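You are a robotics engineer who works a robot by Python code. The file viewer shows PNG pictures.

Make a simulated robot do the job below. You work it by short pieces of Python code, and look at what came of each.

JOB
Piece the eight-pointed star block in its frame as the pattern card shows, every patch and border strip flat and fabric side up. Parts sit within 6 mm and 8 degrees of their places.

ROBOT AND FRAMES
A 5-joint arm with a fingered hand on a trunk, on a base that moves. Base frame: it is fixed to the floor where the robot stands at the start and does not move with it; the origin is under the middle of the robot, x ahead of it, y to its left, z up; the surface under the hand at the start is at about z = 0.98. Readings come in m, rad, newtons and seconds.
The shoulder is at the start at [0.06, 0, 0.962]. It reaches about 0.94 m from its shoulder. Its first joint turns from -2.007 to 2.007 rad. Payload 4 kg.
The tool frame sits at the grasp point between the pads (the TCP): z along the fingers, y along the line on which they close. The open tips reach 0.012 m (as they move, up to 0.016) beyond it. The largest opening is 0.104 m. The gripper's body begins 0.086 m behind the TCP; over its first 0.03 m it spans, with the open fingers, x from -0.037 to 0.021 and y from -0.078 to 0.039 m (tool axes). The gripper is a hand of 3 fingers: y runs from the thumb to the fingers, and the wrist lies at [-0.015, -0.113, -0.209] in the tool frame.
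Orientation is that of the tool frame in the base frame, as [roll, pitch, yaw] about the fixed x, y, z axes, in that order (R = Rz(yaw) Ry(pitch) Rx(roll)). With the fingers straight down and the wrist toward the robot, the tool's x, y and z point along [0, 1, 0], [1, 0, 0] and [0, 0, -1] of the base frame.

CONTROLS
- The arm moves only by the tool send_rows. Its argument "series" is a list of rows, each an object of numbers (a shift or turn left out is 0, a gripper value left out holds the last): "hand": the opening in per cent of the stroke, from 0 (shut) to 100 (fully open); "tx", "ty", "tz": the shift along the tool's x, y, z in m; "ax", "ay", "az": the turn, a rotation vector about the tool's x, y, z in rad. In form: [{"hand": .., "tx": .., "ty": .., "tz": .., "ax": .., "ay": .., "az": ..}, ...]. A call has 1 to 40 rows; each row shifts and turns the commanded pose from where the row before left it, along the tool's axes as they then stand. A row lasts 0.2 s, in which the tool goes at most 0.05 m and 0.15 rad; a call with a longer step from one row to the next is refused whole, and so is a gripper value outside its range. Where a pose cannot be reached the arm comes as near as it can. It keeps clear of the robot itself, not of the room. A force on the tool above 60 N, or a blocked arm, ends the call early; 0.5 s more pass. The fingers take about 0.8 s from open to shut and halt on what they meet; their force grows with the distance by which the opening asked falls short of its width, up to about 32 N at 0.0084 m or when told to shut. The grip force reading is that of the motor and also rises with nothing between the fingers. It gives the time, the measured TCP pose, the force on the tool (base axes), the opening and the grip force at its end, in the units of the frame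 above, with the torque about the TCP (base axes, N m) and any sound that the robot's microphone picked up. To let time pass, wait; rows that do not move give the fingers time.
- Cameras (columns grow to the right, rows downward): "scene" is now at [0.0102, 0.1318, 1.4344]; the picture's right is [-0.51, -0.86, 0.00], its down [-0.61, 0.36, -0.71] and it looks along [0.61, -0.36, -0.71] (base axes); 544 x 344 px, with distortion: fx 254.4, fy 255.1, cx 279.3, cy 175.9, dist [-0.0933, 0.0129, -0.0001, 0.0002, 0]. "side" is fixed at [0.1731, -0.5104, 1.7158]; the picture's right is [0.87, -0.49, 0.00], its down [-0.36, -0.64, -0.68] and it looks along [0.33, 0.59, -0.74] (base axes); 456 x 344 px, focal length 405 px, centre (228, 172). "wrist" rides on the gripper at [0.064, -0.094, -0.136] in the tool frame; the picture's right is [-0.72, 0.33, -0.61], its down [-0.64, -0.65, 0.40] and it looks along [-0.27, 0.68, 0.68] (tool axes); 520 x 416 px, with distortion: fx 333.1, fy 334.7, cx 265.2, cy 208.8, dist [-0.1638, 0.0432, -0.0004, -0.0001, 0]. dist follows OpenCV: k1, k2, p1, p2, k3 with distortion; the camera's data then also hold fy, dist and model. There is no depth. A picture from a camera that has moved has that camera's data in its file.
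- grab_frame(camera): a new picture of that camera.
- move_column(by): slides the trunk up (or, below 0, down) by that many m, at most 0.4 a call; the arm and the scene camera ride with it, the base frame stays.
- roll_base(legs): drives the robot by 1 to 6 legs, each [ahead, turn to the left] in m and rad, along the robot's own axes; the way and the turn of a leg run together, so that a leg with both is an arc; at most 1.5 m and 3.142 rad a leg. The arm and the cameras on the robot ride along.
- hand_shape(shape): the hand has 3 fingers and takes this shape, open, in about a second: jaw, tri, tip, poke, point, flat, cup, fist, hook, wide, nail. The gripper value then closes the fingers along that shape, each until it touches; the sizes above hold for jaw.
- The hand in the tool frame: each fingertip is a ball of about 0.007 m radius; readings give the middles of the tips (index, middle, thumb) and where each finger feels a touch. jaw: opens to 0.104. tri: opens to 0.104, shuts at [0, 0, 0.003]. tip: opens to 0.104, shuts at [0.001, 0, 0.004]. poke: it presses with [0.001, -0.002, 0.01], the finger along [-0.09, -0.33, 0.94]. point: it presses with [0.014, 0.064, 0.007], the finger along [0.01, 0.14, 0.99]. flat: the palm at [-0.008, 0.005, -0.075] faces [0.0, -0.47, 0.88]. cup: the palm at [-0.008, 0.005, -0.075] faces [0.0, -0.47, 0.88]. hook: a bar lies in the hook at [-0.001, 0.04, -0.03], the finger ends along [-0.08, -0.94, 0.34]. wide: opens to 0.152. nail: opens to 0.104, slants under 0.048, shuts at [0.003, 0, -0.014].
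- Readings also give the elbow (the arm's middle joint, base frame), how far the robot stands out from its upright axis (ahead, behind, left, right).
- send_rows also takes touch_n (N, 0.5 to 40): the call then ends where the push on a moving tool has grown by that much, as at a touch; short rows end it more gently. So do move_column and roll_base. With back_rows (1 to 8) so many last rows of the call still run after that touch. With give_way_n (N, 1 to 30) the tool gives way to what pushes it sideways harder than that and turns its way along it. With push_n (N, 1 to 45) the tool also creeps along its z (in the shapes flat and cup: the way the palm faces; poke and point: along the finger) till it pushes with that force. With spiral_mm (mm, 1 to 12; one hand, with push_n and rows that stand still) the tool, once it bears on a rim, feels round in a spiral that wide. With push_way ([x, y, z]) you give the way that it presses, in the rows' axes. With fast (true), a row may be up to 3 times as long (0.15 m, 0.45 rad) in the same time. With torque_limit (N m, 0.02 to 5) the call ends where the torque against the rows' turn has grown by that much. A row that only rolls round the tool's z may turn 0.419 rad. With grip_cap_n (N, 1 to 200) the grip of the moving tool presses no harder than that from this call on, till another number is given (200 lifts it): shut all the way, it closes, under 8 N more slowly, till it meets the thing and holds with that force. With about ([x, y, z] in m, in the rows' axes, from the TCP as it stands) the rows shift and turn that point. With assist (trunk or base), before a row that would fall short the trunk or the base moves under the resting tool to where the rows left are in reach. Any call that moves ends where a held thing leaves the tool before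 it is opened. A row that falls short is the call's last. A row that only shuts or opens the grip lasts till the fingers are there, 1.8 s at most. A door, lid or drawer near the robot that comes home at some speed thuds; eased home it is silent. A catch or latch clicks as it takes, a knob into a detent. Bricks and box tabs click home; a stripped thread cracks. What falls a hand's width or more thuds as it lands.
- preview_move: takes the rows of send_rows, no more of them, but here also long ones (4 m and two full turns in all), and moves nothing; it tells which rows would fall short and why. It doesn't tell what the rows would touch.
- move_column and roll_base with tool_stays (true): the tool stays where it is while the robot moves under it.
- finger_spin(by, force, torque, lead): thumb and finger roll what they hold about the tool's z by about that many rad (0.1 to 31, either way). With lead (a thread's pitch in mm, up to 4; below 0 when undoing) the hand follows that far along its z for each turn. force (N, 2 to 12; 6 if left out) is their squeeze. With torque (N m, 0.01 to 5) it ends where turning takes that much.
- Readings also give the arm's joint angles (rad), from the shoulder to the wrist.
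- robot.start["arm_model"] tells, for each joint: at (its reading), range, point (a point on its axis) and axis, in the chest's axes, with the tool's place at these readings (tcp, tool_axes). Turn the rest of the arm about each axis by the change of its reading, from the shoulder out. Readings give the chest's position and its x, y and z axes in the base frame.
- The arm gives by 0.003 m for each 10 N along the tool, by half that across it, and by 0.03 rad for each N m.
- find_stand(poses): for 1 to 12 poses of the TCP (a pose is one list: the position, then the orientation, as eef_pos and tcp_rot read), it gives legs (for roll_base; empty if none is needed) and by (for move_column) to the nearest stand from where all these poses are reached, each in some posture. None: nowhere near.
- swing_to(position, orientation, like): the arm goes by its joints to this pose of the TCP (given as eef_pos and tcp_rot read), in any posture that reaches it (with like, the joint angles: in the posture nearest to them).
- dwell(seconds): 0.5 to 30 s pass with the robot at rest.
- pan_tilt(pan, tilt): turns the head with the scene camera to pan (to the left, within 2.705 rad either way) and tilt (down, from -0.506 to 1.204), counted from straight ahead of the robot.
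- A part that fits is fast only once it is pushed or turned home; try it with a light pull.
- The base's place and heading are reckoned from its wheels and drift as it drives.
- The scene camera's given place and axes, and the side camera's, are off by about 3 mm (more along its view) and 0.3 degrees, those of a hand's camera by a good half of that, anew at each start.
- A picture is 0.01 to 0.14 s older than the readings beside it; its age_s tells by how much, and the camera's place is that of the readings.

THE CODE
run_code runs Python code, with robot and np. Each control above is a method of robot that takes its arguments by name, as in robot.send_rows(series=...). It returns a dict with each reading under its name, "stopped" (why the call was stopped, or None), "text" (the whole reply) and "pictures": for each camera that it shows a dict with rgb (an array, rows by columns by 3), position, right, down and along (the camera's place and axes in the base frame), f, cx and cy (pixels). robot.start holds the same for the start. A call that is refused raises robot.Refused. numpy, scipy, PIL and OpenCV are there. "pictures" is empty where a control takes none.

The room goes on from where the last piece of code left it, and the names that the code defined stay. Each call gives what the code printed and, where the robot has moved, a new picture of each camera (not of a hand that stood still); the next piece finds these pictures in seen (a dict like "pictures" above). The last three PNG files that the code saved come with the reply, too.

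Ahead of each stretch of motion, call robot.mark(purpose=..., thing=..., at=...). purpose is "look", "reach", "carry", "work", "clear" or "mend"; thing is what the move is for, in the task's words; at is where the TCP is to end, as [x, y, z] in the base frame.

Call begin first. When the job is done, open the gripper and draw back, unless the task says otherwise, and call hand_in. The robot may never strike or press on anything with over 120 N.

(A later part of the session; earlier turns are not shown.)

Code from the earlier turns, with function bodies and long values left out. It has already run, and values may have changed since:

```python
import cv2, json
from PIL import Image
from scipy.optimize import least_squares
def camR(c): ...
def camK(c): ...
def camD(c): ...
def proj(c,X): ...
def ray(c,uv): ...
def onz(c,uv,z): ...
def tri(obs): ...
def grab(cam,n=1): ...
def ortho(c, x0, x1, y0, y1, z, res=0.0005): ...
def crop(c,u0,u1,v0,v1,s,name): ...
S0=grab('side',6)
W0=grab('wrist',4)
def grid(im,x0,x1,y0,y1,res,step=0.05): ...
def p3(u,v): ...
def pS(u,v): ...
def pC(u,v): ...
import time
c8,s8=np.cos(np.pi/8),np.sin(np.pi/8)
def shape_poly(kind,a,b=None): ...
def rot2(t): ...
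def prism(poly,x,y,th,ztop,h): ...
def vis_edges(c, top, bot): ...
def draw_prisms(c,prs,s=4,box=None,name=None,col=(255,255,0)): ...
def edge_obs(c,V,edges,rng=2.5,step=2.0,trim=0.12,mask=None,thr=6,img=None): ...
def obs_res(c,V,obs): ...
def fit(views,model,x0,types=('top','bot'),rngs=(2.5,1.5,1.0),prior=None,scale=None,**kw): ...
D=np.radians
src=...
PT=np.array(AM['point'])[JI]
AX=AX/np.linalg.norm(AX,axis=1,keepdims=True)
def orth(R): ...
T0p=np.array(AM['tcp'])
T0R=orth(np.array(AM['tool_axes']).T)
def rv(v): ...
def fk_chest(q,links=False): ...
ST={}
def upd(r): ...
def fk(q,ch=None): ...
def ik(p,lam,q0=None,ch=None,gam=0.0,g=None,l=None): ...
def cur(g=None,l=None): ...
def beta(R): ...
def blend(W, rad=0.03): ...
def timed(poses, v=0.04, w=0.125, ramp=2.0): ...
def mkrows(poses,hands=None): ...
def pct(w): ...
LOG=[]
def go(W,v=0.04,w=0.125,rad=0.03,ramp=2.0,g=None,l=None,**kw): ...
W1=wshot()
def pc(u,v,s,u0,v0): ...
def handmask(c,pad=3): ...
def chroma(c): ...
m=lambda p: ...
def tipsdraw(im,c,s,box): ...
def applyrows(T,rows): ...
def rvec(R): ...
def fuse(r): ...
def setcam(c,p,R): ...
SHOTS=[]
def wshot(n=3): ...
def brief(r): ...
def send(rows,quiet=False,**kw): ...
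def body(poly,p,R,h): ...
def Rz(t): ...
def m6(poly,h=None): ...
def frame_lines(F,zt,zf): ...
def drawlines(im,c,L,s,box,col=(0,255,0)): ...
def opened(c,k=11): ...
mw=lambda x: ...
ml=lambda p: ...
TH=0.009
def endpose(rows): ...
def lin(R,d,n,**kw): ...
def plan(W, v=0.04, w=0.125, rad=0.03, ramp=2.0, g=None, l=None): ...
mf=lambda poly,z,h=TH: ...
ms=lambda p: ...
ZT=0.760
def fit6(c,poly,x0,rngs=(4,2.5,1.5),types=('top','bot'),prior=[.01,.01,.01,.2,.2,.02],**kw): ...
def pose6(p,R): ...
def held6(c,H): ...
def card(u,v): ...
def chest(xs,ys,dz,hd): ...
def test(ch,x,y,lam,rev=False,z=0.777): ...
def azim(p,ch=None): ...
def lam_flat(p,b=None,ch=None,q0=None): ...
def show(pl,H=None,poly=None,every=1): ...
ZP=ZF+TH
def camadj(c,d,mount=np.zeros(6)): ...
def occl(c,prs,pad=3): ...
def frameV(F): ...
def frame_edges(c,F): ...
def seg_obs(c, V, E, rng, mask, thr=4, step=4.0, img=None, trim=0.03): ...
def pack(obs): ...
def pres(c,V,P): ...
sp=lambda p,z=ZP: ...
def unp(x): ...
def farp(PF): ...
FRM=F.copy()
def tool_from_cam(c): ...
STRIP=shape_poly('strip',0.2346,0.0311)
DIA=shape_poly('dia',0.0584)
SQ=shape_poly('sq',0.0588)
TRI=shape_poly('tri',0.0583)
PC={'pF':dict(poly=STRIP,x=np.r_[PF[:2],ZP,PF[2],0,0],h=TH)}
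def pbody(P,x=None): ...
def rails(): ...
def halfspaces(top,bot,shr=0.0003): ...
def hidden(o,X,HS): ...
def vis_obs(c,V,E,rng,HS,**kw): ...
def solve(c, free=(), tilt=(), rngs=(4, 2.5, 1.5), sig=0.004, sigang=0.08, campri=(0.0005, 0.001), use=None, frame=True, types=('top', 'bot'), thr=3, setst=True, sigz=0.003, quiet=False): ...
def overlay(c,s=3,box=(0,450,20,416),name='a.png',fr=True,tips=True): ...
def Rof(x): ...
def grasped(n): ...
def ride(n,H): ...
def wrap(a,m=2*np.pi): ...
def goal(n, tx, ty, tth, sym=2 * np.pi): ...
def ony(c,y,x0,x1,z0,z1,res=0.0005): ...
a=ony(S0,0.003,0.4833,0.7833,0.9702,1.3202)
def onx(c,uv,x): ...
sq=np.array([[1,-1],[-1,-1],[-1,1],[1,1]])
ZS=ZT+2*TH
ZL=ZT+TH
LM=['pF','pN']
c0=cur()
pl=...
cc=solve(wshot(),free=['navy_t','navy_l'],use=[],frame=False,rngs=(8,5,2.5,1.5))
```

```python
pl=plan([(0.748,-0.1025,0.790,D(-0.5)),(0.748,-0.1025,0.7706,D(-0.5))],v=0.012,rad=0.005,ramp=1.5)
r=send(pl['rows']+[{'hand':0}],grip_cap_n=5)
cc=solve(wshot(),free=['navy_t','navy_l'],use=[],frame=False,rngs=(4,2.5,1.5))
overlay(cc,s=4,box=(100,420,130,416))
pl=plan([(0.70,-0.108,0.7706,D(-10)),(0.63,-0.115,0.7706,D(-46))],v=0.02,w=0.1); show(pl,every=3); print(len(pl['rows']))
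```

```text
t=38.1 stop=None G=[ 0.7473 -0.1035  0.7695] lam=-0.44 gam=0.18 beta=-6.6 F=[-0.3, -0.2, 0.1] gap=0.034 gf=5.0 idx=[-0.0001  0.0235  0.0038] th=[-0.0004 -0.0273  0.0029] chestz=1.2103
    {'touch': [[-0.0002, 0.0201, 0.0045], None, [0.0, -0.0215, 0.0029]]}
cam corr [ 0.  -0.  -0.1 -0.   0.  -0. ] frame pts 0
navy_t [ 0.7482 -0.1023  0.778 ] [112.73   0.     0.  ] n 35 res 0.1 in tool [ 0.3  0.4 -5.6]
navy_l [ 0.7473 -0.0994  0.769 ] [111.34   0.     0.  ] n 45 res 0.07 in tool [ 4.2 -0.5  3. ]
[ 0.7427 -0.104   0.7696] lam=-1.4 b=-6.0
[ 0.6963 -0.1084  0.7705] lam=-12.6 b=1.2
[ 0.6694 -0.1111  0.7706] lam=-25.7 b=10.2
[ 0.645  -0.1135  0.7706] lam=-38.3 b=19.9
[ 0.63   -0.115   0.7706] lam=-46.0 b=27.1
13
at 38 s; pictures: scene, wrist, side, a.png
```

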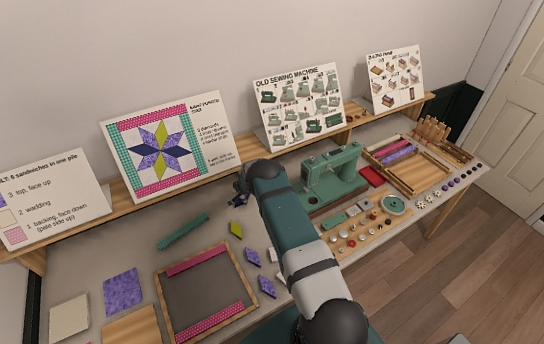

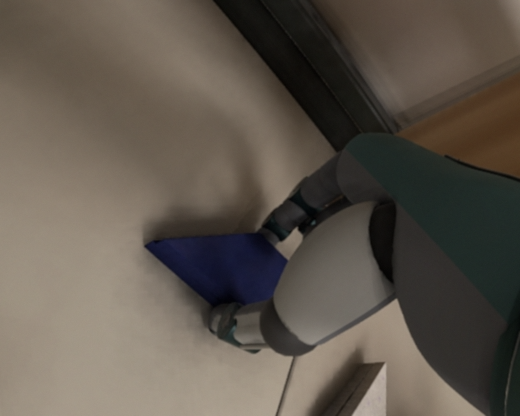

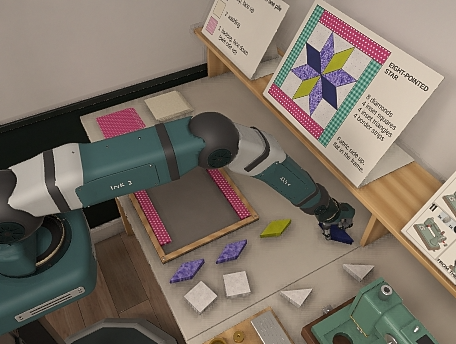

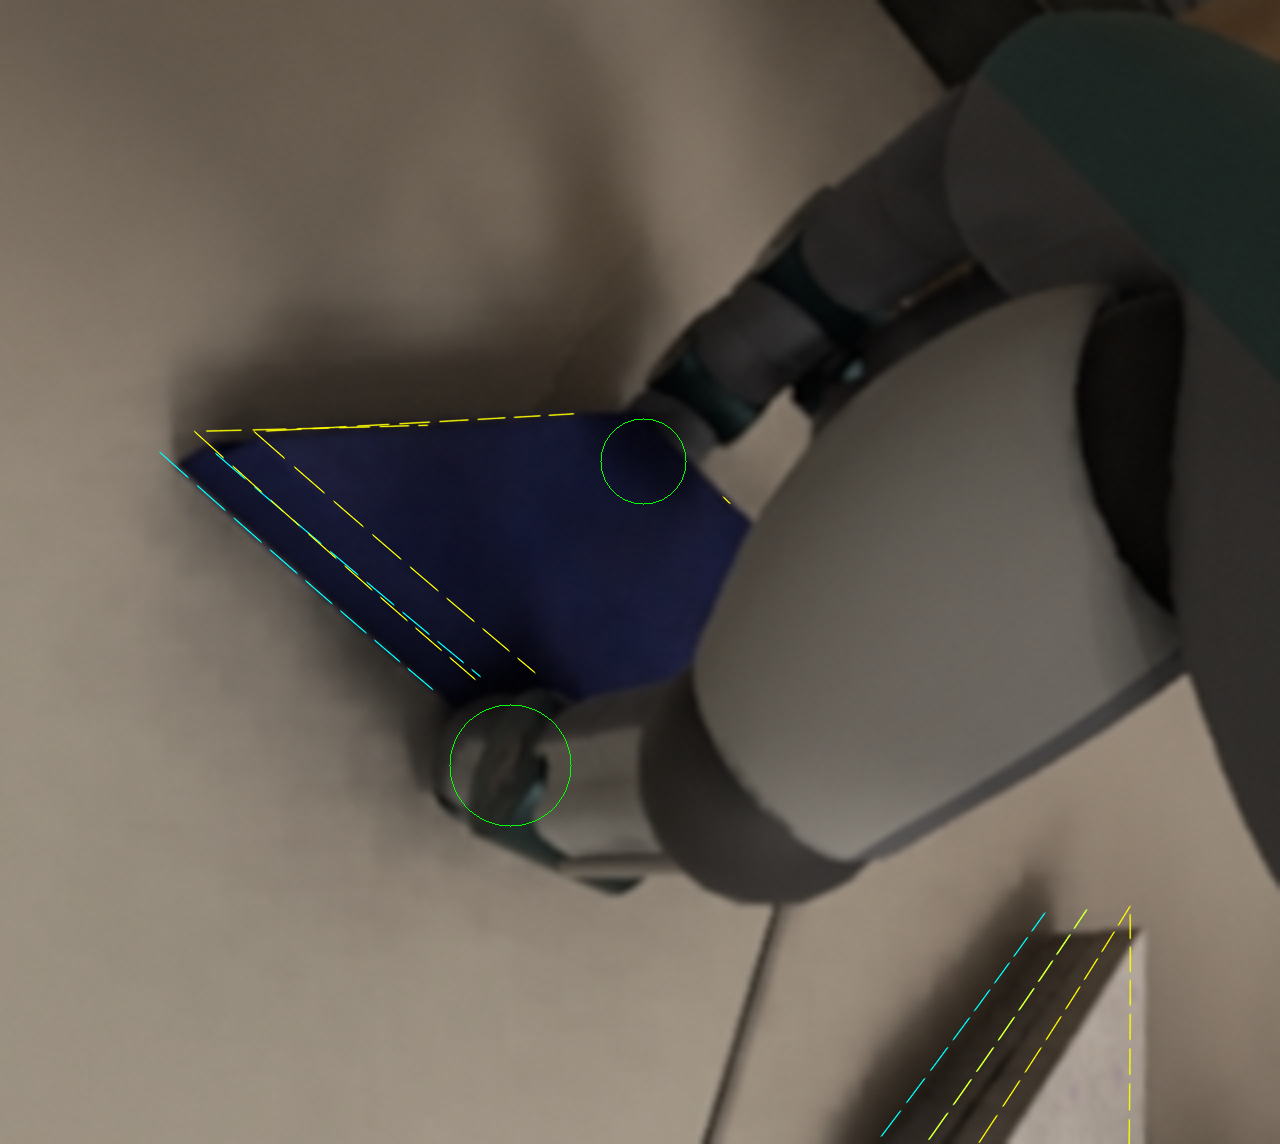

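```python
def slide_all(names,c_old):
    c_=cur(); d=c_[3]-c_old[3]
    for n in names:
        x=PC[n]['x']; x[:2]=c_[:2]+rot2(d)@(x[:2]-c_old[:2]); x[3]+=d
robot.mark(purpose='work',thing='navy diamonds',at=[0.63,-0.115,0.773])
PC['navy_l']['x'][1]=-0.102
c0=cur()
r=go([(0.70,-0.108,0.7699,D(-10)),(0.63,-0.115,0.7703,D(-46))],v=0.02,w=0.1)
slide_all(['navy_t','navy_l'],c0)
cc=solve(wshot(),free=['navy_t','navy_l'],use=[],frame=False,rngs=(6,4,2.5,1.5))
overlay(cc,s=3,box=(20,460,40,416))
```

```text
t=41.0 stop=None G=[ 0.6312 -0.1154  0.7692] lam=-46.14 gam=-0.10 beta=27.2 F=[0.5, -0.2, 0.2] gap=0.0335 gf=4.8 idx=[-0.0001  0.0235  0.0038] th=[ 0.0004 -0.0272  0.0024] chestz=1.2103
    {'touch': [[-0.0001, 0.0202, 0.0041], None, [0.0013, -0.0212, 0.0032]]}
cam corr [-0.   0.  -0.   0.1  0.1  0. ] frame pts 0
navy_t [ 0.6336 -0.1152  0.778 ] [65.49  0.    0.  ] n 60 res 0.09 in tool [ 5.7  1.1 -4. ]
navy_l [ 0.6322 -0.1141  0.769 ] [66.14  0.    0.  ] n 23 res 0.03 in tool [ 1.3 -0.6  3.9]
at 41 s; pictures: scene, wrist, side, a.png
```

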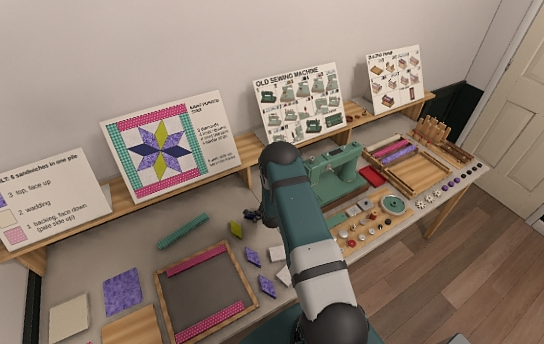

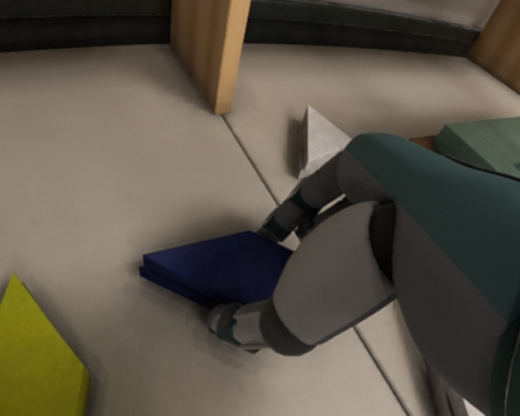

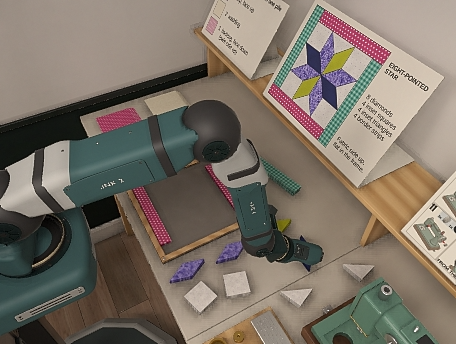

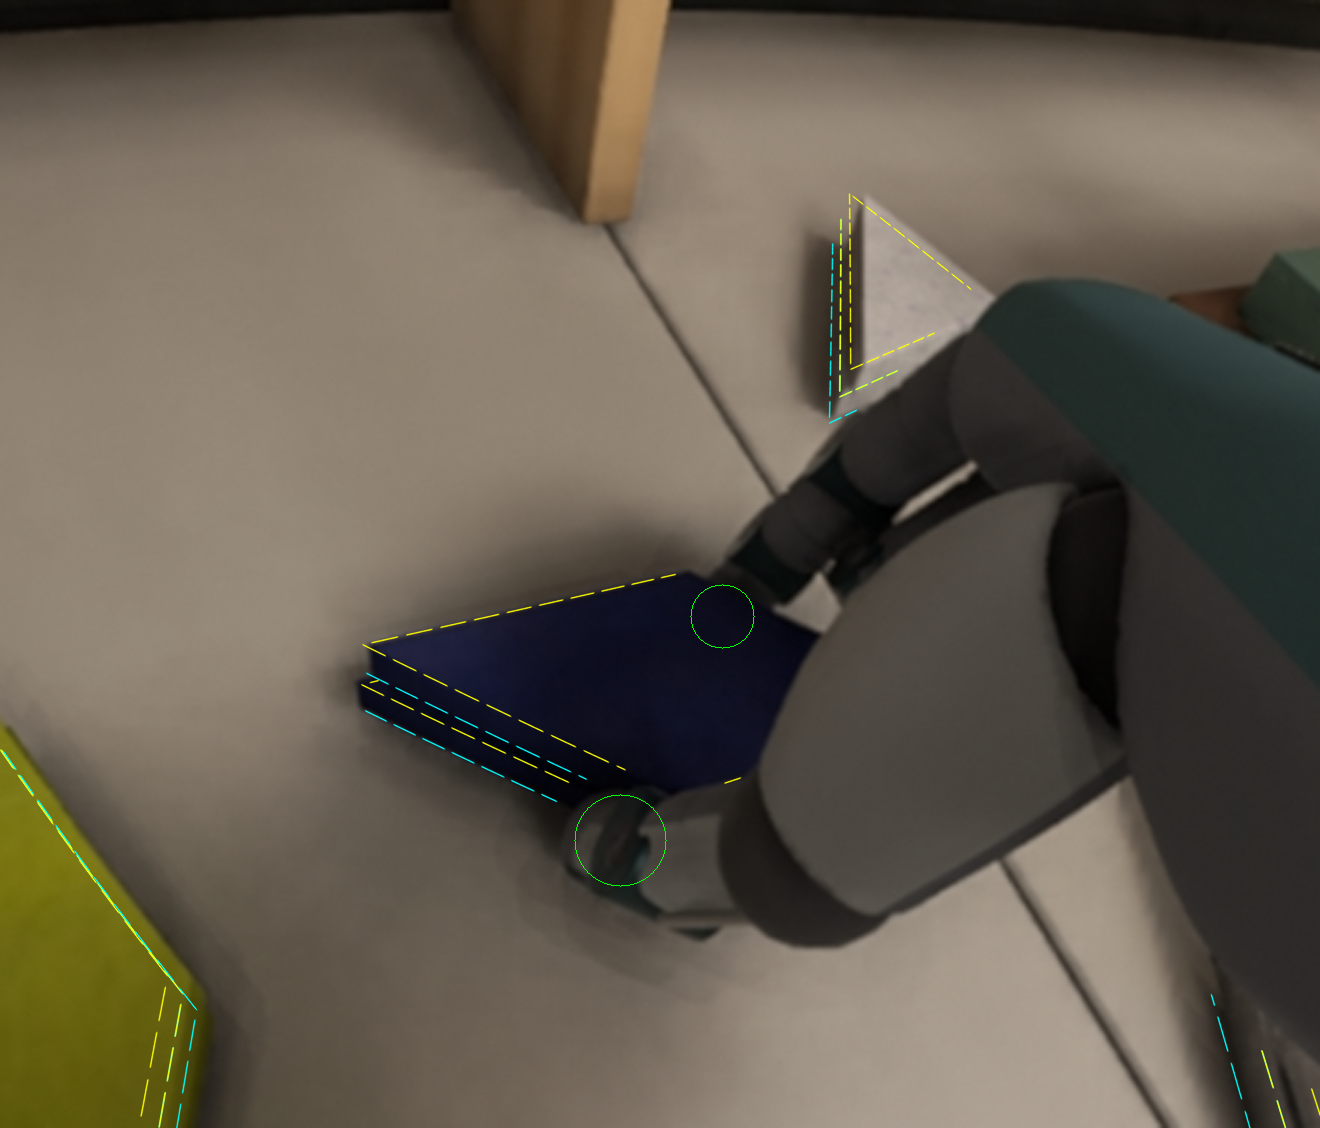

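```python
robot.mark(purpose='reach',thing='navy diamond',at=[0.632,-0.115,0.78])
pl=plan([(0.6325,-0.115,0.7775,D(-1.8))],v=0.02,w=0.125)
r=send([{'hand':56},{}]+pl['rows'])
cc=solve(wshot(),free=['navy_t','navy_l'],use=[],frame=False,rngs=(4,2.5,1.5))
overlay(cc,s=4,box=(100,420,130,416))
```

```text
t=44.5 stop=None G=[ 0.6309 -0.1147  0.7785] lam=-2.02 gam=-0.03 beta=-7.6 F=[-0.5, -0.2, -0.4] gap=0.0587 gf=0.0 idx=[0.     0.036  0.0045] th=[-0.0003 -0.0372  0.0027] chestz=1.2103
cam corr [ 0. -0. -0.  0. -0. -0.] frame pts 0
navy_t [ 0.632  -0.1154  0.778 ] [66.07  0.    0.  ] n 50 res 0.04 in tool [-0.5  0.7  3.6]
navy_l [ 0.6327 -0.1124  0.769 ] [66.54  0.    0.  ] n 41 res 0.02 in tool [ 3.6  1.3 12.1]
at 45 s; pictures: scene, wrist, side, a.png
```

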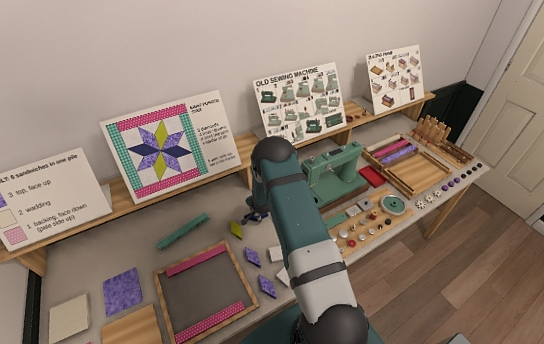

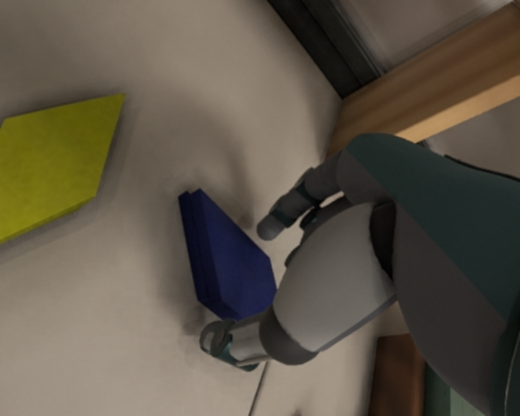

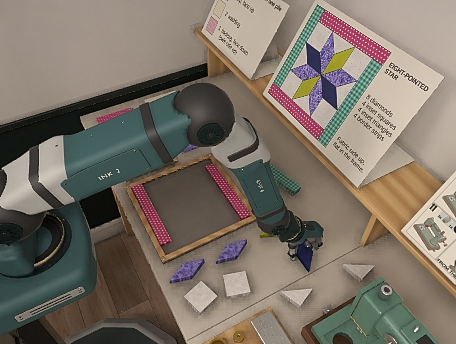

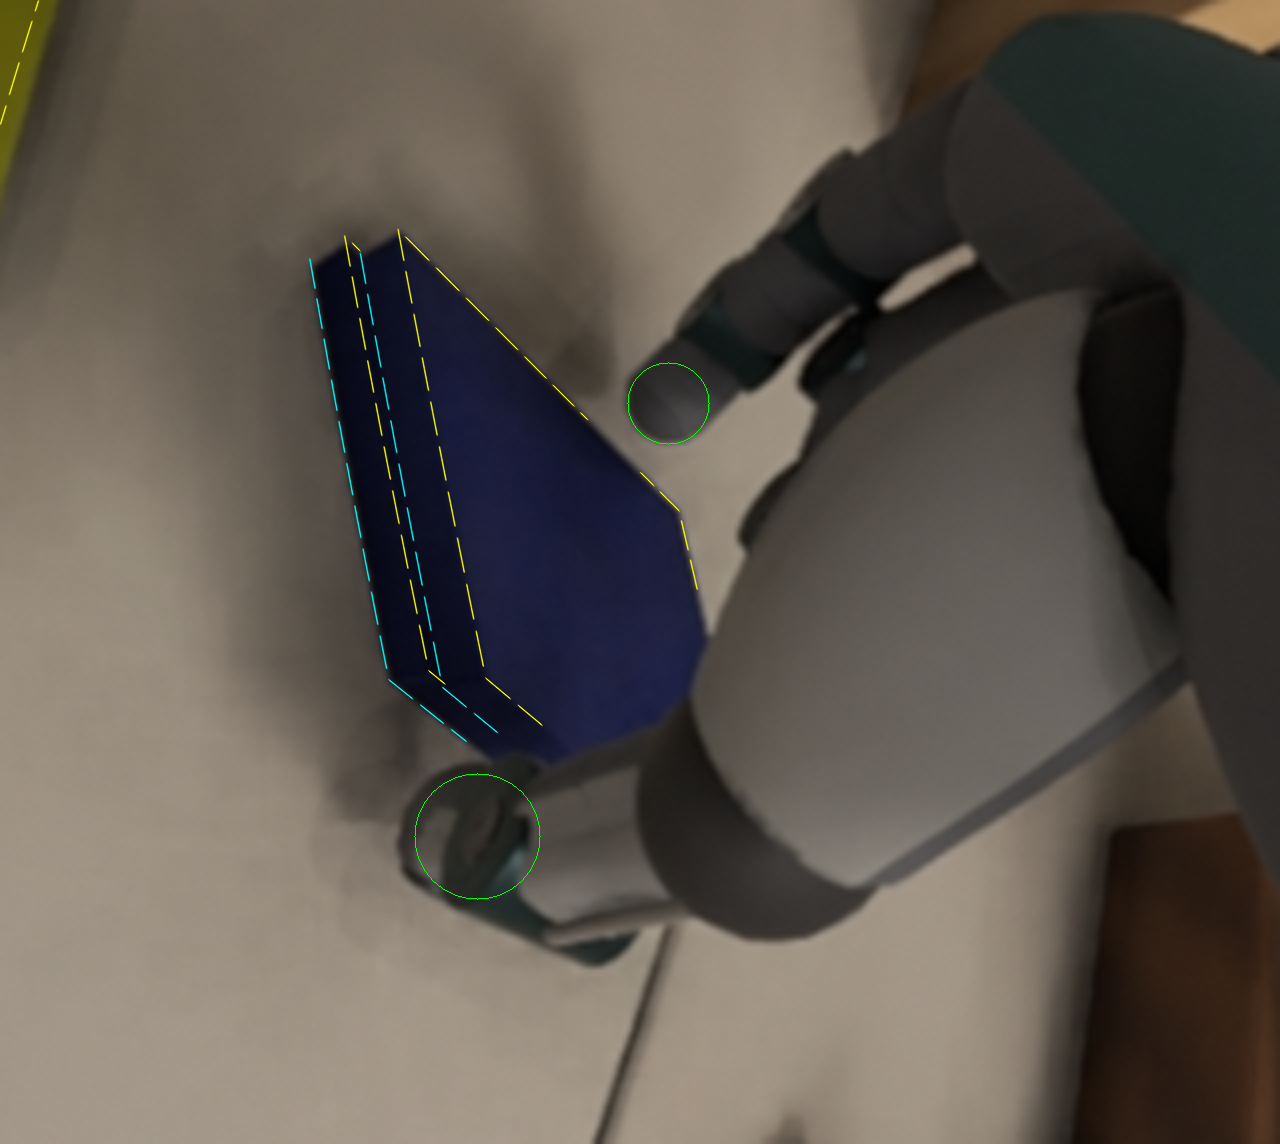

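```python
CEN=np.array([0.4386,0.1961]); TF=FRM[2]; AP=0.0587
def place(name,ap=None,gap=0.0):
    ap=AP if ap is None else ap
    if name[0]=='D':
        t=D(22.5+45*(int(name[1])-1)-90)+TF; r_=ap*c8+gap; return (*(CEN+r_*np.array([np.cos(t),np.sin(t)])),t)
    if name[0]=='s':
        t=D(dict(FR=-45,FL=45,NL=135,NR=225)[name[1:]])+TF; r_=ap+0.0588/np.sqrt(2)+gap*np.sqrt(2); return (*(CEN+r_*np.array([np.cos(t),np.sin(t)])),TF)
    if name[0]=='t':
        t=D(dict(R=-90,F=0,L=90,N=180)[name[1]])+TF; r_=ap+2/3*0.0583/np.sqrt(2)+gap; return (*(CEN+r_*np.array([np.cos(t),np.sin(t)])),t+np.pi)
def carry_wps(xy,z,zc=0.805,b=None,n=3):
    c0=cur(); b=beta(ST['R']) if b is None else b; W=[(c0[0],c0[1],zc,lam_flat(c0[:2],b))]
    for t in np.linspace(0,1,n+1)[1:]:
        p=c0[:2]+(np.array(xy)-c0[:2])*t; W.append((p[0],p[1],zc,lam_flat(p,b)))
    W.append((xy[0],xy[1],z,W[-1][3])); return W
def pinch(n,x,y,z,lam,cap=5,**kw):
    c0=cur(); rows=[]
    if np.linalg.norm(c0[:3]-[x,y,z])>0.0007 or abs(wrap(c0[3]-lam))>D(1):
        if c0[2]-z>0.012: rows=plan([(x,y,z+0.6*(c0[2]-z),lam),(x,y,z,lam)],v=0.012,rad=0.005,ramp=1.5)['rows']
        else: rows=plan([(x,y,z,lam)],v=0.006,ramp=1)['rows']
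    r=send(rows+[{'hand':0}],grip_cap_n=cap); return r
r=pinch('navy_t',0.632,-0.1154,0.7773,D(-1.5))
cc=solve(wshot(),free=['navy_t'],use=[],frame=False,rngs=(4,2.5,1.5))
assert r['touch'][0] is not None and r['touch'][2] is not None
H=grasped('navy_t'); tx,ty,tt=place('D4')
robot.mark(purpose='carry',thing='navy diamond',at=[tx,ty,0.78])
pl=plan(carry_wps((tx,ty),0.783),v=0.04,rad=0.015); show(pl,H,DIA,3)
r=send(pl['rows']); PC['D4']=PC.pop('navy_t'); ride('D4',H)
cc=solve(wshot(),tilt=['D4'],use=LM,sigz=0.0003); overlay(cc)
```

```text
t=46.4 stop=None G=[ 0.632  -0.1151  0.777 ] lam=-1.41 gam=-0.18 beta=-7.9 F=[0.1, 0.0, 0.0] gap=0.0359 gf=5.1 idx=[-0.0003  0.0244  0.0048] th=[-0.0005 -0.0273  0.003 ] chestz=1.2103
    {'touch': [[0.0004, 0.02, 0.0036], None, [-0.0002, -0.0216, 0.0031]]}
cam corr [-0. -0. -0.  0. -0.  0.] frame pts 0
navy_t [ 0.6327 -0.1151  0.778 ] [65.99  0.    0.  ] n 52 res 0.08 in tool [-0.1  0.3  2. ]
[ 0.632  -0.1151  0.7862] lam=-1.4 b=-8.0 low=0.7782
[ 0.5943 -0.0362  0.805 ] lam=6.3 b=-8.2 low=0.7969
[0.5469 0.0631 0.805 ] lam=17.5 b=-8.2 low=0.7969
[0.4994 0.1625 0.805 ] lam=30.1 b=-8.0 low=0.7970
[0.4595 0.2462 0.7922] lam=41.4 b=-7.9 low=0.7841
t=49.6 stop=None G=[0.4583 0.2423 0.7825] lam=41.38 gam=0.51 beta=-8.4 F=[0.4, 0.6, 0.4] gap=0.0359 gf=4.6 idx=[-0.0003  0.0244  0.0048] th=[-0.0005 -0.0273  0.003 ] chestz=1.2103
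    {'touch': [[0.0005, 0.0203, 0.0044], None, [0.0001, -0.0207, 0.0023]]}
cam corr [ 0.1 -0.   0.3 -0.5  0.7 -0.8] frame pts 106
D4 [0.4589 0.2432 0.7836] [108.76  -0.3   -1.34] n 64 res 0.12 in tool [0.2 0.5 2.2]
at 50 s; pictures: scene, wrist, side, a.png
```

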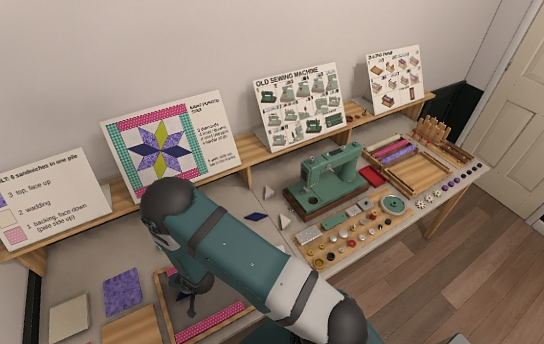

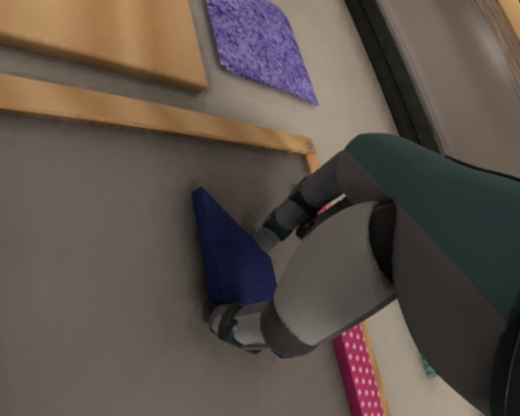

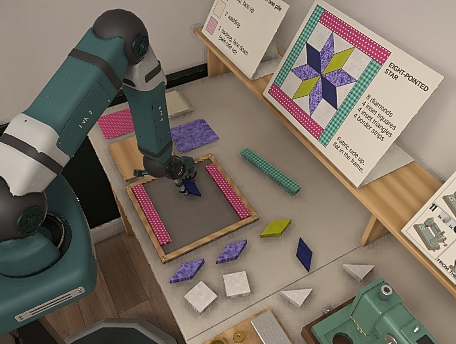

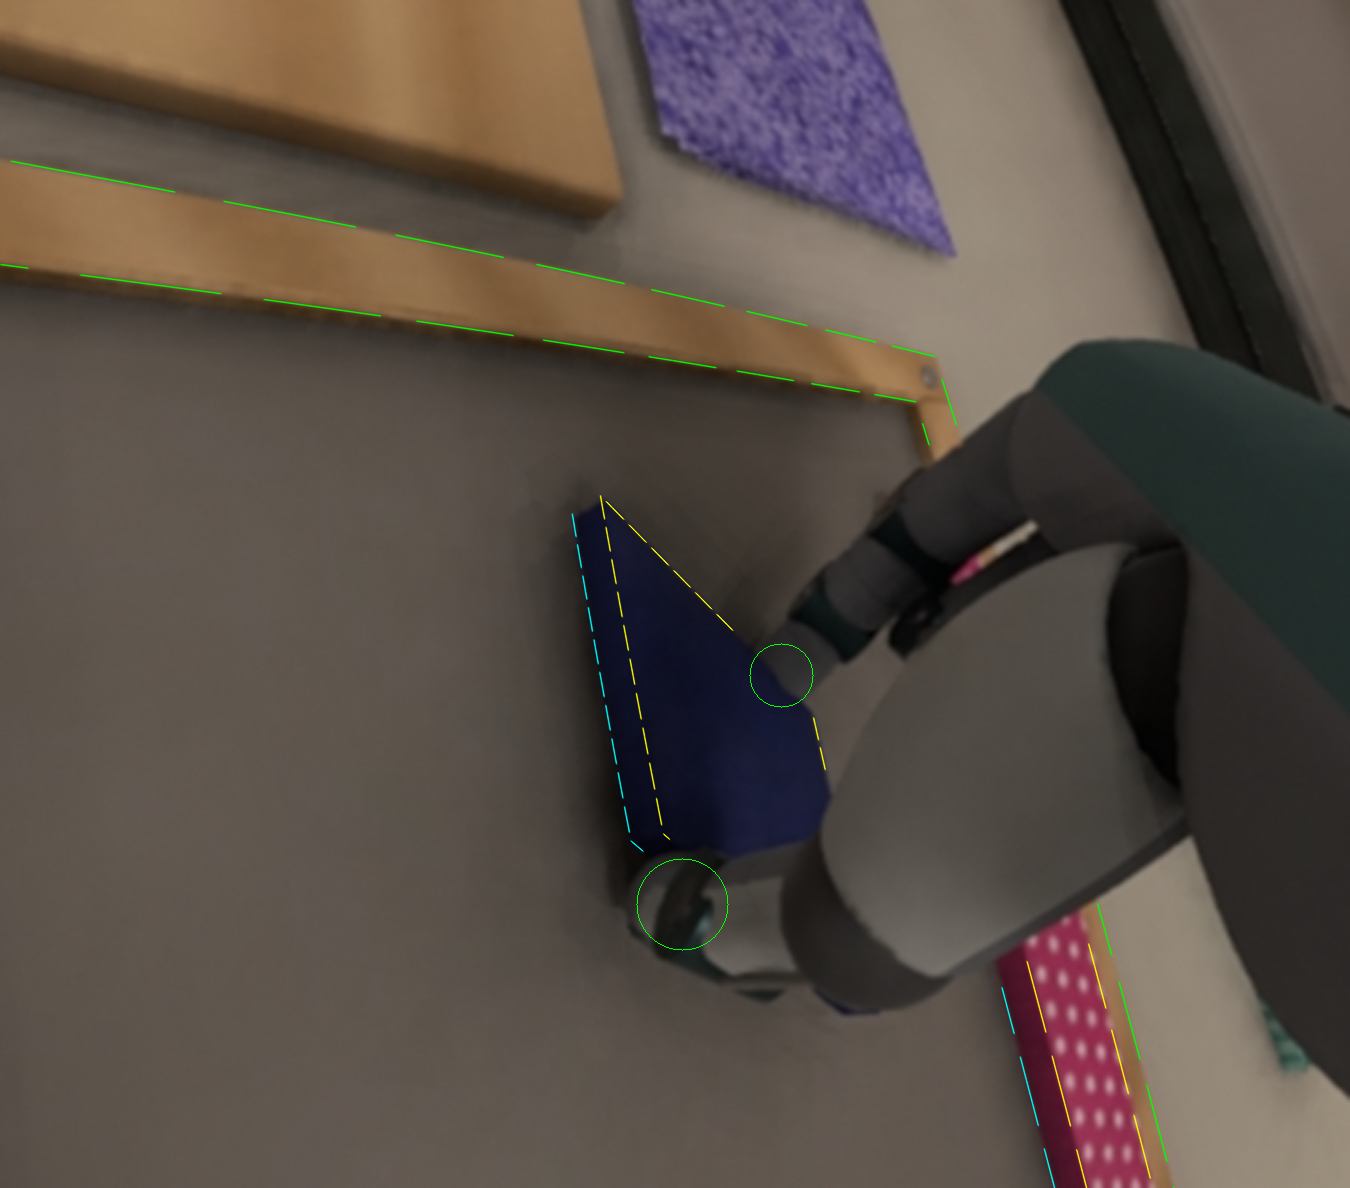

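```python
for rows in ([{}],[{'tx':1.0}],[{'ty':-1.0}]):
    r_=robot.preview_move(series=rows); print({k:v for k,v in r_.items() if k not in('text','pictures')})
print((ST['p']+ST['tips']@ST['R'].T).round(4)); print(ST['R'].round(4)); print(ST['q'],pl['Q'][-1].round(4))
```

```text
{'stopped': None, 'every row is in reach': '', 'fingertips at the last pose, as now bent (base frame)': [[0.477, 0.262, 0.783], [0.455, 0.242, 0.844], [0.438, 0.227, 0.783]]}
{'stopped': None, 'would fall short': "row 1 (row 1: the arm can't take that pose from this posture; short by 0.977 m and 0.017 rad; no clear posture reaches the last pose from here; with assist the robot looks for a place from which the rows are in reach)", 'fingertips at the last pose, as now bent (base frame)': [[-0.182, 1.001, 0.643], [-0.203, 0.981, 0.705], [-0.221, 0.967, 0.644]]}
{'stopped': None, 'would fall short': "row 1 (row 1: the arm can't take that pose from this posture; short by 0.938 m and 0.017 rad; no clear posture reaches the last pose from here; with assist the robot looks for a place from which the rows are in reach)", 'fingertips at the last pose, as now bent (base frame)': [[-0.269, -0.404, 0.777], [-0.291, -0.424, 0.839], [-0.308, -0.438, 0.778]]}
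[[0.4774 0.2583 0.7813]
 [0.4547 0.2396 0.8436]
 [0.4385 0.2242 0.7827]]
[[-0.6526  0.7508  0.1019]
 [ 0.7437  0.6604 -0.1037]
 [-0.1452  0.0081 -0.9894]]
[-0.534  1.045  2.093 -0.665 -0.237] [-0.5406  1.0431  2.0793 -0.6391 -0.2278]
at 50 s; pictures: scene, wrist, side
```

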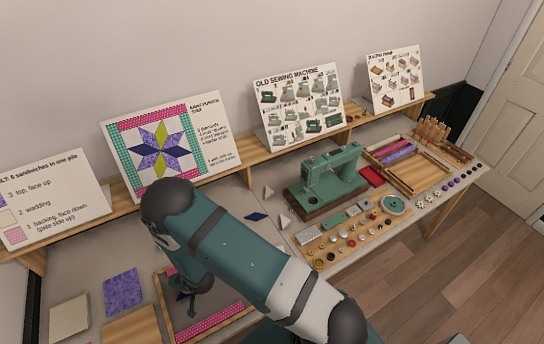

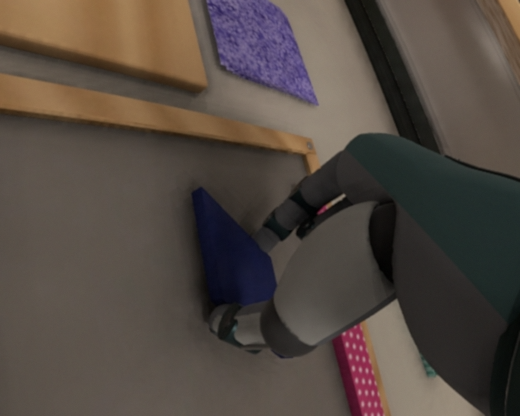

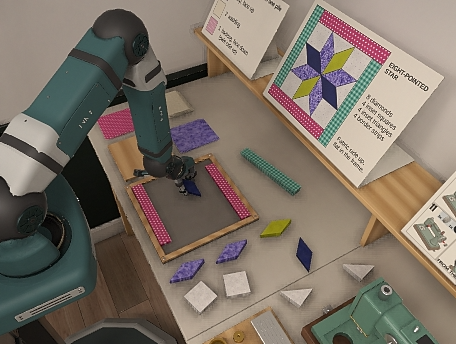

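```python
KEY='fingertips at the last pose, as now bent (base frame)'
def sync(n=8):
    rs=np.random.RandomState(1); data=[]
    for i in range(n):
        d=rs.randn(3); d*=(2.5 if i%2 else 0.02)/np.linalg.norm(d); a=rs.randn(3); a*=2.5/np.linalg.norm(a)
        row=dict(zip(('tx','ty','tz','ax','ay','az'),map(float,np.r_[d,a*(0 if i%2 else 1)])))
        data.append((row,np.array(robot.preview_move(series=[row])[KEY])))
    def f(x):
        T=(x[:3],rv(x[3:6])@ST['R']); tp=x[6:].reshape(3,3); r_=[]
        for row,obs in data:
            p,R=applyrows(T,[row]); r_.append((p+tp@R.T-obs).ravel())
        return np.r_[np.concatenate(r_)/0.0003,(x[6:]-ST['tips'].ravel())/0.001]
    s=least_squares(f,np.r_[ST['p'],0,0,0,ST['tips'].ravel()])
    ST['cmd']=(s.x[:3],rv(s.x[3:6])@ST['R'])
    print('cmd-actual',((s.x[:3]-ST['p'])*1000).round(1),(s.x[3:6]*1000).round(1),'rms',np.sqrt(np.mean(s.fun**2)).round(2))
t0=time.time(); sync(); print(time.time()-t0)
def offman(T):
    p,R=T; a=R@(T0R.T@AX[4]); w=p+R@(T0R.T@(PT[3]-T0p)); sh=ST['cp']+ST['cR']@[0.06,0,0]; n=np.cross([0,0,1.],w-sh); return a@n/np.linalg.norm(n)
print('off manifold',offman(ST['cmd']),offman((ST['p'],ST['R'])),offman(fk(ST['q'])))
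```

```text
Traceback (most recent call last):
  File "code39", line 17, in <module>
    t0=time.time(); sync(); print(time.time()-t0)
                    ~~~~^^
  File "code39", line 8, in sync
    data.append((row,np.array(robot.preview_move(series=[row])[KEY])))
                              ~~~~~~~~~~~~~~~~~~^^^^^^^^^^^^^^
Refused: 2.2599095676339505 is not a number from -1.5 to 1.5
at 50 s; pictures: scene, wrist, side
```

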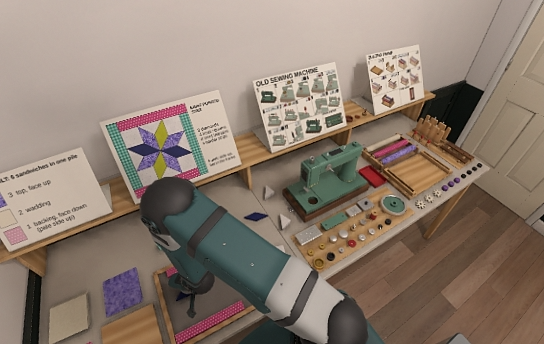

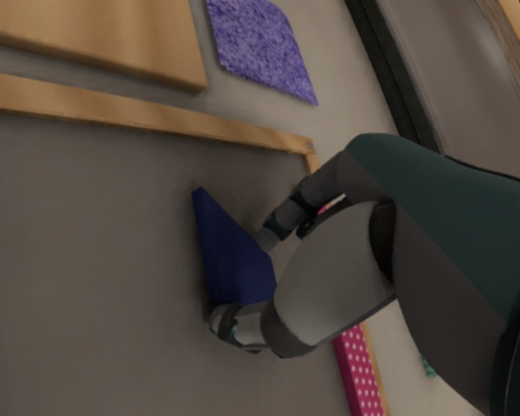

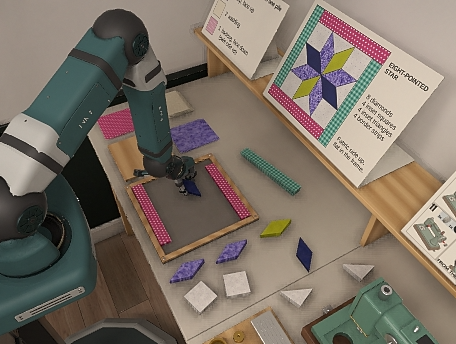

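```python
def sync(n=8):
    rs=np.random.RandomState(1); data=[]
    for i in range(n):
        d=rs.randn(3); d*=(1.45 if i%2 else 0.02)/np.linalg.norm(d); a=rs.randn(3); a*=1.4/np.linalg.norm(a)
        row=dict(zip(('tx','ty','tz','ax','ay','az'),map(float,np.r_[d,a*(0 if i%2 else 1)])))
        data.append((row,np.array(robot.preview_move(series=[row])[KEY])))
    def f(x):
        T=(x[:3],rv(x[3:6])@ST['R']); tp=x[6:].reshape(3,3); r_=[]
        for row,obs in data:
            p,R=applyrows(T,[row]); r_.append((p+tp@R.T-obs).ravel())
        return np.r_[np.concatenate(r_)/0.0003,(x[6:]-ST['tips'].ravel())/0.001]
    s=least_squares(f,np.r_[ST['p'],0,0,0,ST['tips'].ravel()])
    ST['cmd']=(s.x[:3],rv(s.x[3:6])@ST['R'])
    print('cmd-actual',((s.x[:3]-ST['p'])*1000).round(1),(s.x[3:6]*1000).round(1),'rms',np.sqrt(np.mean(s.fun**2)).round(2))
t0=time.time(); sync(); print(time.time()-t0)
def offman(T):
    p,R=T; a=R@(T0R.T@AX[4]); w=p+R@(T0R.T@(PT[3]-T0p)); sh=ST['cp']+ST['cR']@[0.06,0,0]; n=np.cross([0,0,1.],w-sh); return a@n/np.linalg.norm(n)
print('off manifold',offman(ST['cmd']),offman((ST['p'],ST['R'])),offman(fk(ST['q'])))
```

```text
cmd-actual [-0.3  2.6  0.9] [2.5 5.8 7. ] rms 0.81
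6.9254162311553955
off manifold 0.005467800652481492 -0.0019899992033347983 0.0001133639795910707
at 50 s; pictures: scene, wrist, side
```

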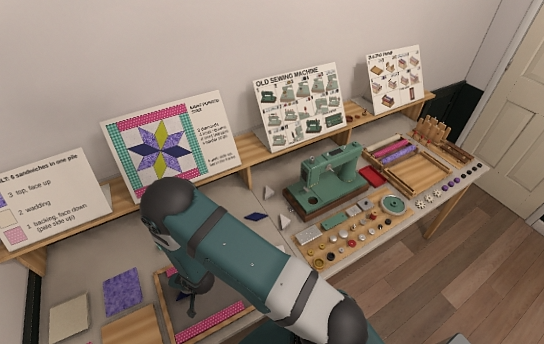

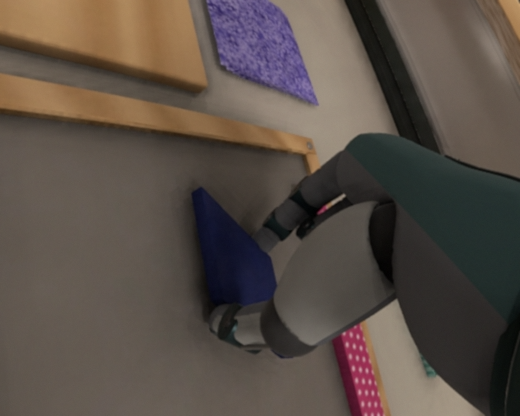

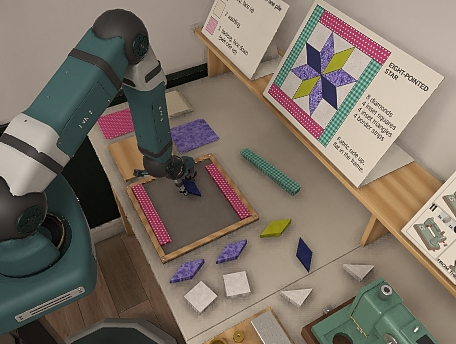

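```python
BIAS=np.array([0,0,0.0009]); OFFS=[]
_plan0=plan
def plan(W,v=0.04,w=0.125,rad=0.03,ramp=2.0,g=None,l=None,rel=False,bias=None):
    pl=_plan0(W,v,w,rad,ramp,g,l); cp,cR=ST['cmd']; dp=cp-ST['p']; dR=rvec(cR@ST['R'].T); b=BIAS if bias is None else np.array(bias)
    P_=[]; n=len(pl['Q'])
    for k,q in enumerate(pl['Q']):
        p,R=fk(q); a=1.0 if rel else max(0,1-(k+1)/min(n,3))
        P_.append((p+a*dp+(1-a)*b,rv(a*dR)@R))
    pl['rows']=mkrows([ST['cmd']]+P_,[r_.get('hand') for r_ in pl['rows']]); pl['end']=P_[-1]; return pl
def send(rows,quiet=False,**kw):
    for i in range(0,len(rows),40):
        r=robot.send_rows(series=rows[i:i+40],**kw); LOG.append(r['text'])
        if r['stopped']: break
    fuse(r)
    if r['stopped']: sync()
    else: ST['cmd']=applyrows(ST['cmd'],rows)
    if not quiet or r['stopped']:
        brief(r); print('    cmd-act',((ST['cmd'][0]-ST['p'])*1000).round(1),(rvec(ST['cmd'][1]@ST['R'].T)*1000).round(1))
    return r
def go(W,v=0.04,w=0.125,rad=0.03,ramp=2.0,g=None,l=None,rel=False,bias=None,**kw): return send(plan(W,v,w,rad,ramp,g,l,rel,bias)['rows'],**kw)
def endpose(rows): return applyrows(ST['cmd'],rows)
def lay(n): x=PC[n]['x']; x[2]=ZP; x[4:]=0
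def err(n,name=None,sym=np.pi,**kw):
    tx,ty,tt=place(name or n,**kw); x=PC[n]['x']; print(n,'error mm',((x[:2]-[tx,ty])*1000).round(1),'deg',np.degrees(wrap(x[3]-tt,sym)).round(2))
gx,gy,gl=goal('D4',*place('D4'),sym=np.pi); c0=cur()
r=go([(gx,gy,0.7773,c0[3]),(gx,gy,0.7773,gl)],v=0.008,w=0.1,rad=0.003)
slide_all(['D4'],c0); lay('D4'); PC['D4']['x'][2]=cur()[2]+0.0008
cc=solve(wshot(),tilt=['D4'],use=LM,sigz=0.0003); overlay(cc); err('D4')
```

```text
t=52.3 stop=None G=[0.457  0.2457 0.7774] lam=-0.09 gam=-0.09 beta=23.3 F=[0.1, -1.1, 0.2] gap=0.0362 gf=4.9 idx=[-0.0003  0.0244  0.0048] th=[ 0.001  -0.0268  0.0027] chestz=1.2103
    {'touch': [[-0.0003, 0.0199, 0.0046], None, [0.0015, -0.0209, 0.0036]]}
    cmd-act [1.5 0.1 0.8] [-0.  -1.6  0.5]
cam corr [ 0.1 -0.   0.6  0.1  0.  -0.6] frame pts 102
D4 [0.459  0.2478 0.7783] [67.12  2.55  0.44] n 58 res 0.12 in tool [2.  1.4 3.5]
D4 error mm [-0.5  1.6] deg -0.24
at 52 s; pictures: scene, wrist, side, a.png
```

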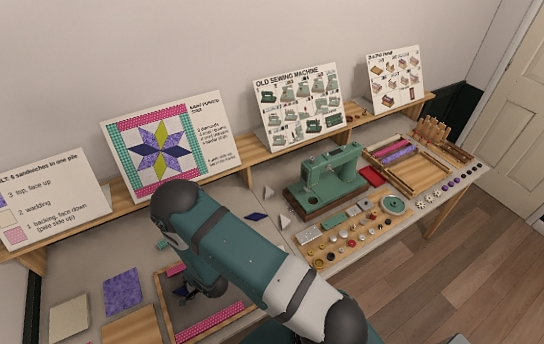

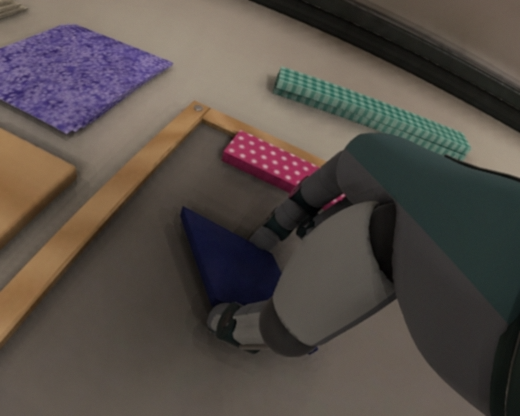

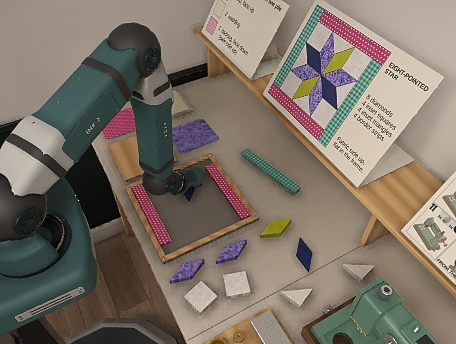

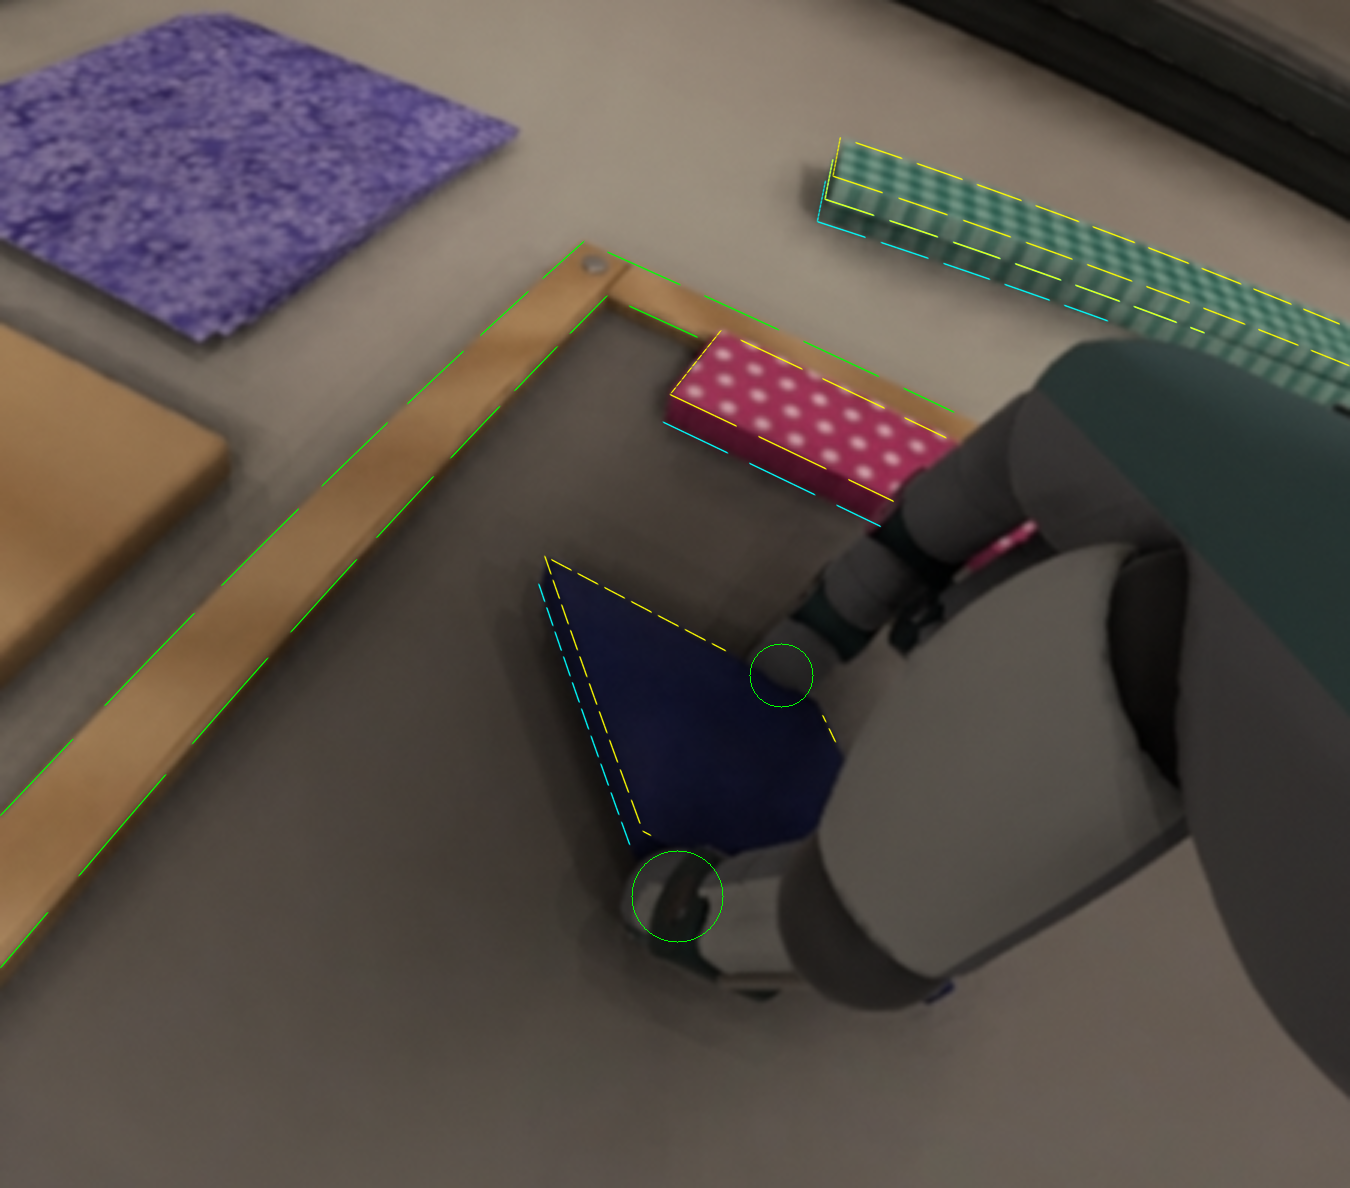

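```python
def settle(n,gx,gy,gl,z=None,opening=None,v=0.002):
    z=cur()[2] if z is None else z
    rows=plan([(gx,gy,z,gl)],v=v,w=0.03,ramp=1,rel=True)['rows']
    return send(rows+([{},{'hand':opening}] if opening is not None else []))
gx,gy,gl=goal('D4',*place('D4'),sym=np.pi)
c0=cur(); r=settle('D4',gx,gy,gl,z=0.7776,opening=47); slide_all(['D4'],c0); lay('D4')
cc=solve(wshot(),free=['D4'],use=LM); overlay(cc,s=4,box=(130,400,90,380)); err('D4')
# size check with the height known
p,q=fit([cc],lambda p:prism(shape_poly('dia',p[3]),p[0],p[1],p[2],ZP,p[4]),np.r_[PC['D4']['x'][[0,1,3]],0.0584,0.009],rngs=(2,1.5),prior=[.01,.01,.2,.003,.002],thr=3); print(p,q)
```

```text
t=53.9 stop=None G=[0.4585 0.2436 0.7776] lam=0.17 gam=0.34 beta=22.9 F=[0.3, 0.0, 1.4] gap=0.0502 gf=0.0 idx=[0.0003 0.0313 0.0041] th=[ 0.0002 -0.0336  0.0023] chestz=1.2103
    {'mean force': [0.38, -0.08, 0.68], 'touch': [None, None, [-0.0058, -0.0373, 0.0111]]}
    cmd-act [0.6 0.6 0.2] [0.5 4.4 0.4]
cam corr [ 0.   0.2  0.6  0.2 -0.1  0. ] frame pts 100
D4 [0.4589 0.2456 0.777 ] [66.53  0.    0.  ] n 62 res 0.08 in tool [ 1.2 -0.   4.8]
D4 error mm [-0.6 -0.5] deg -0.83
[0.45887974 0.2456018  1.16181681 0.05843786 0.00900647] (73, 0.06)
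at 54 s; pictures: scene, wrist, side, a.png
```

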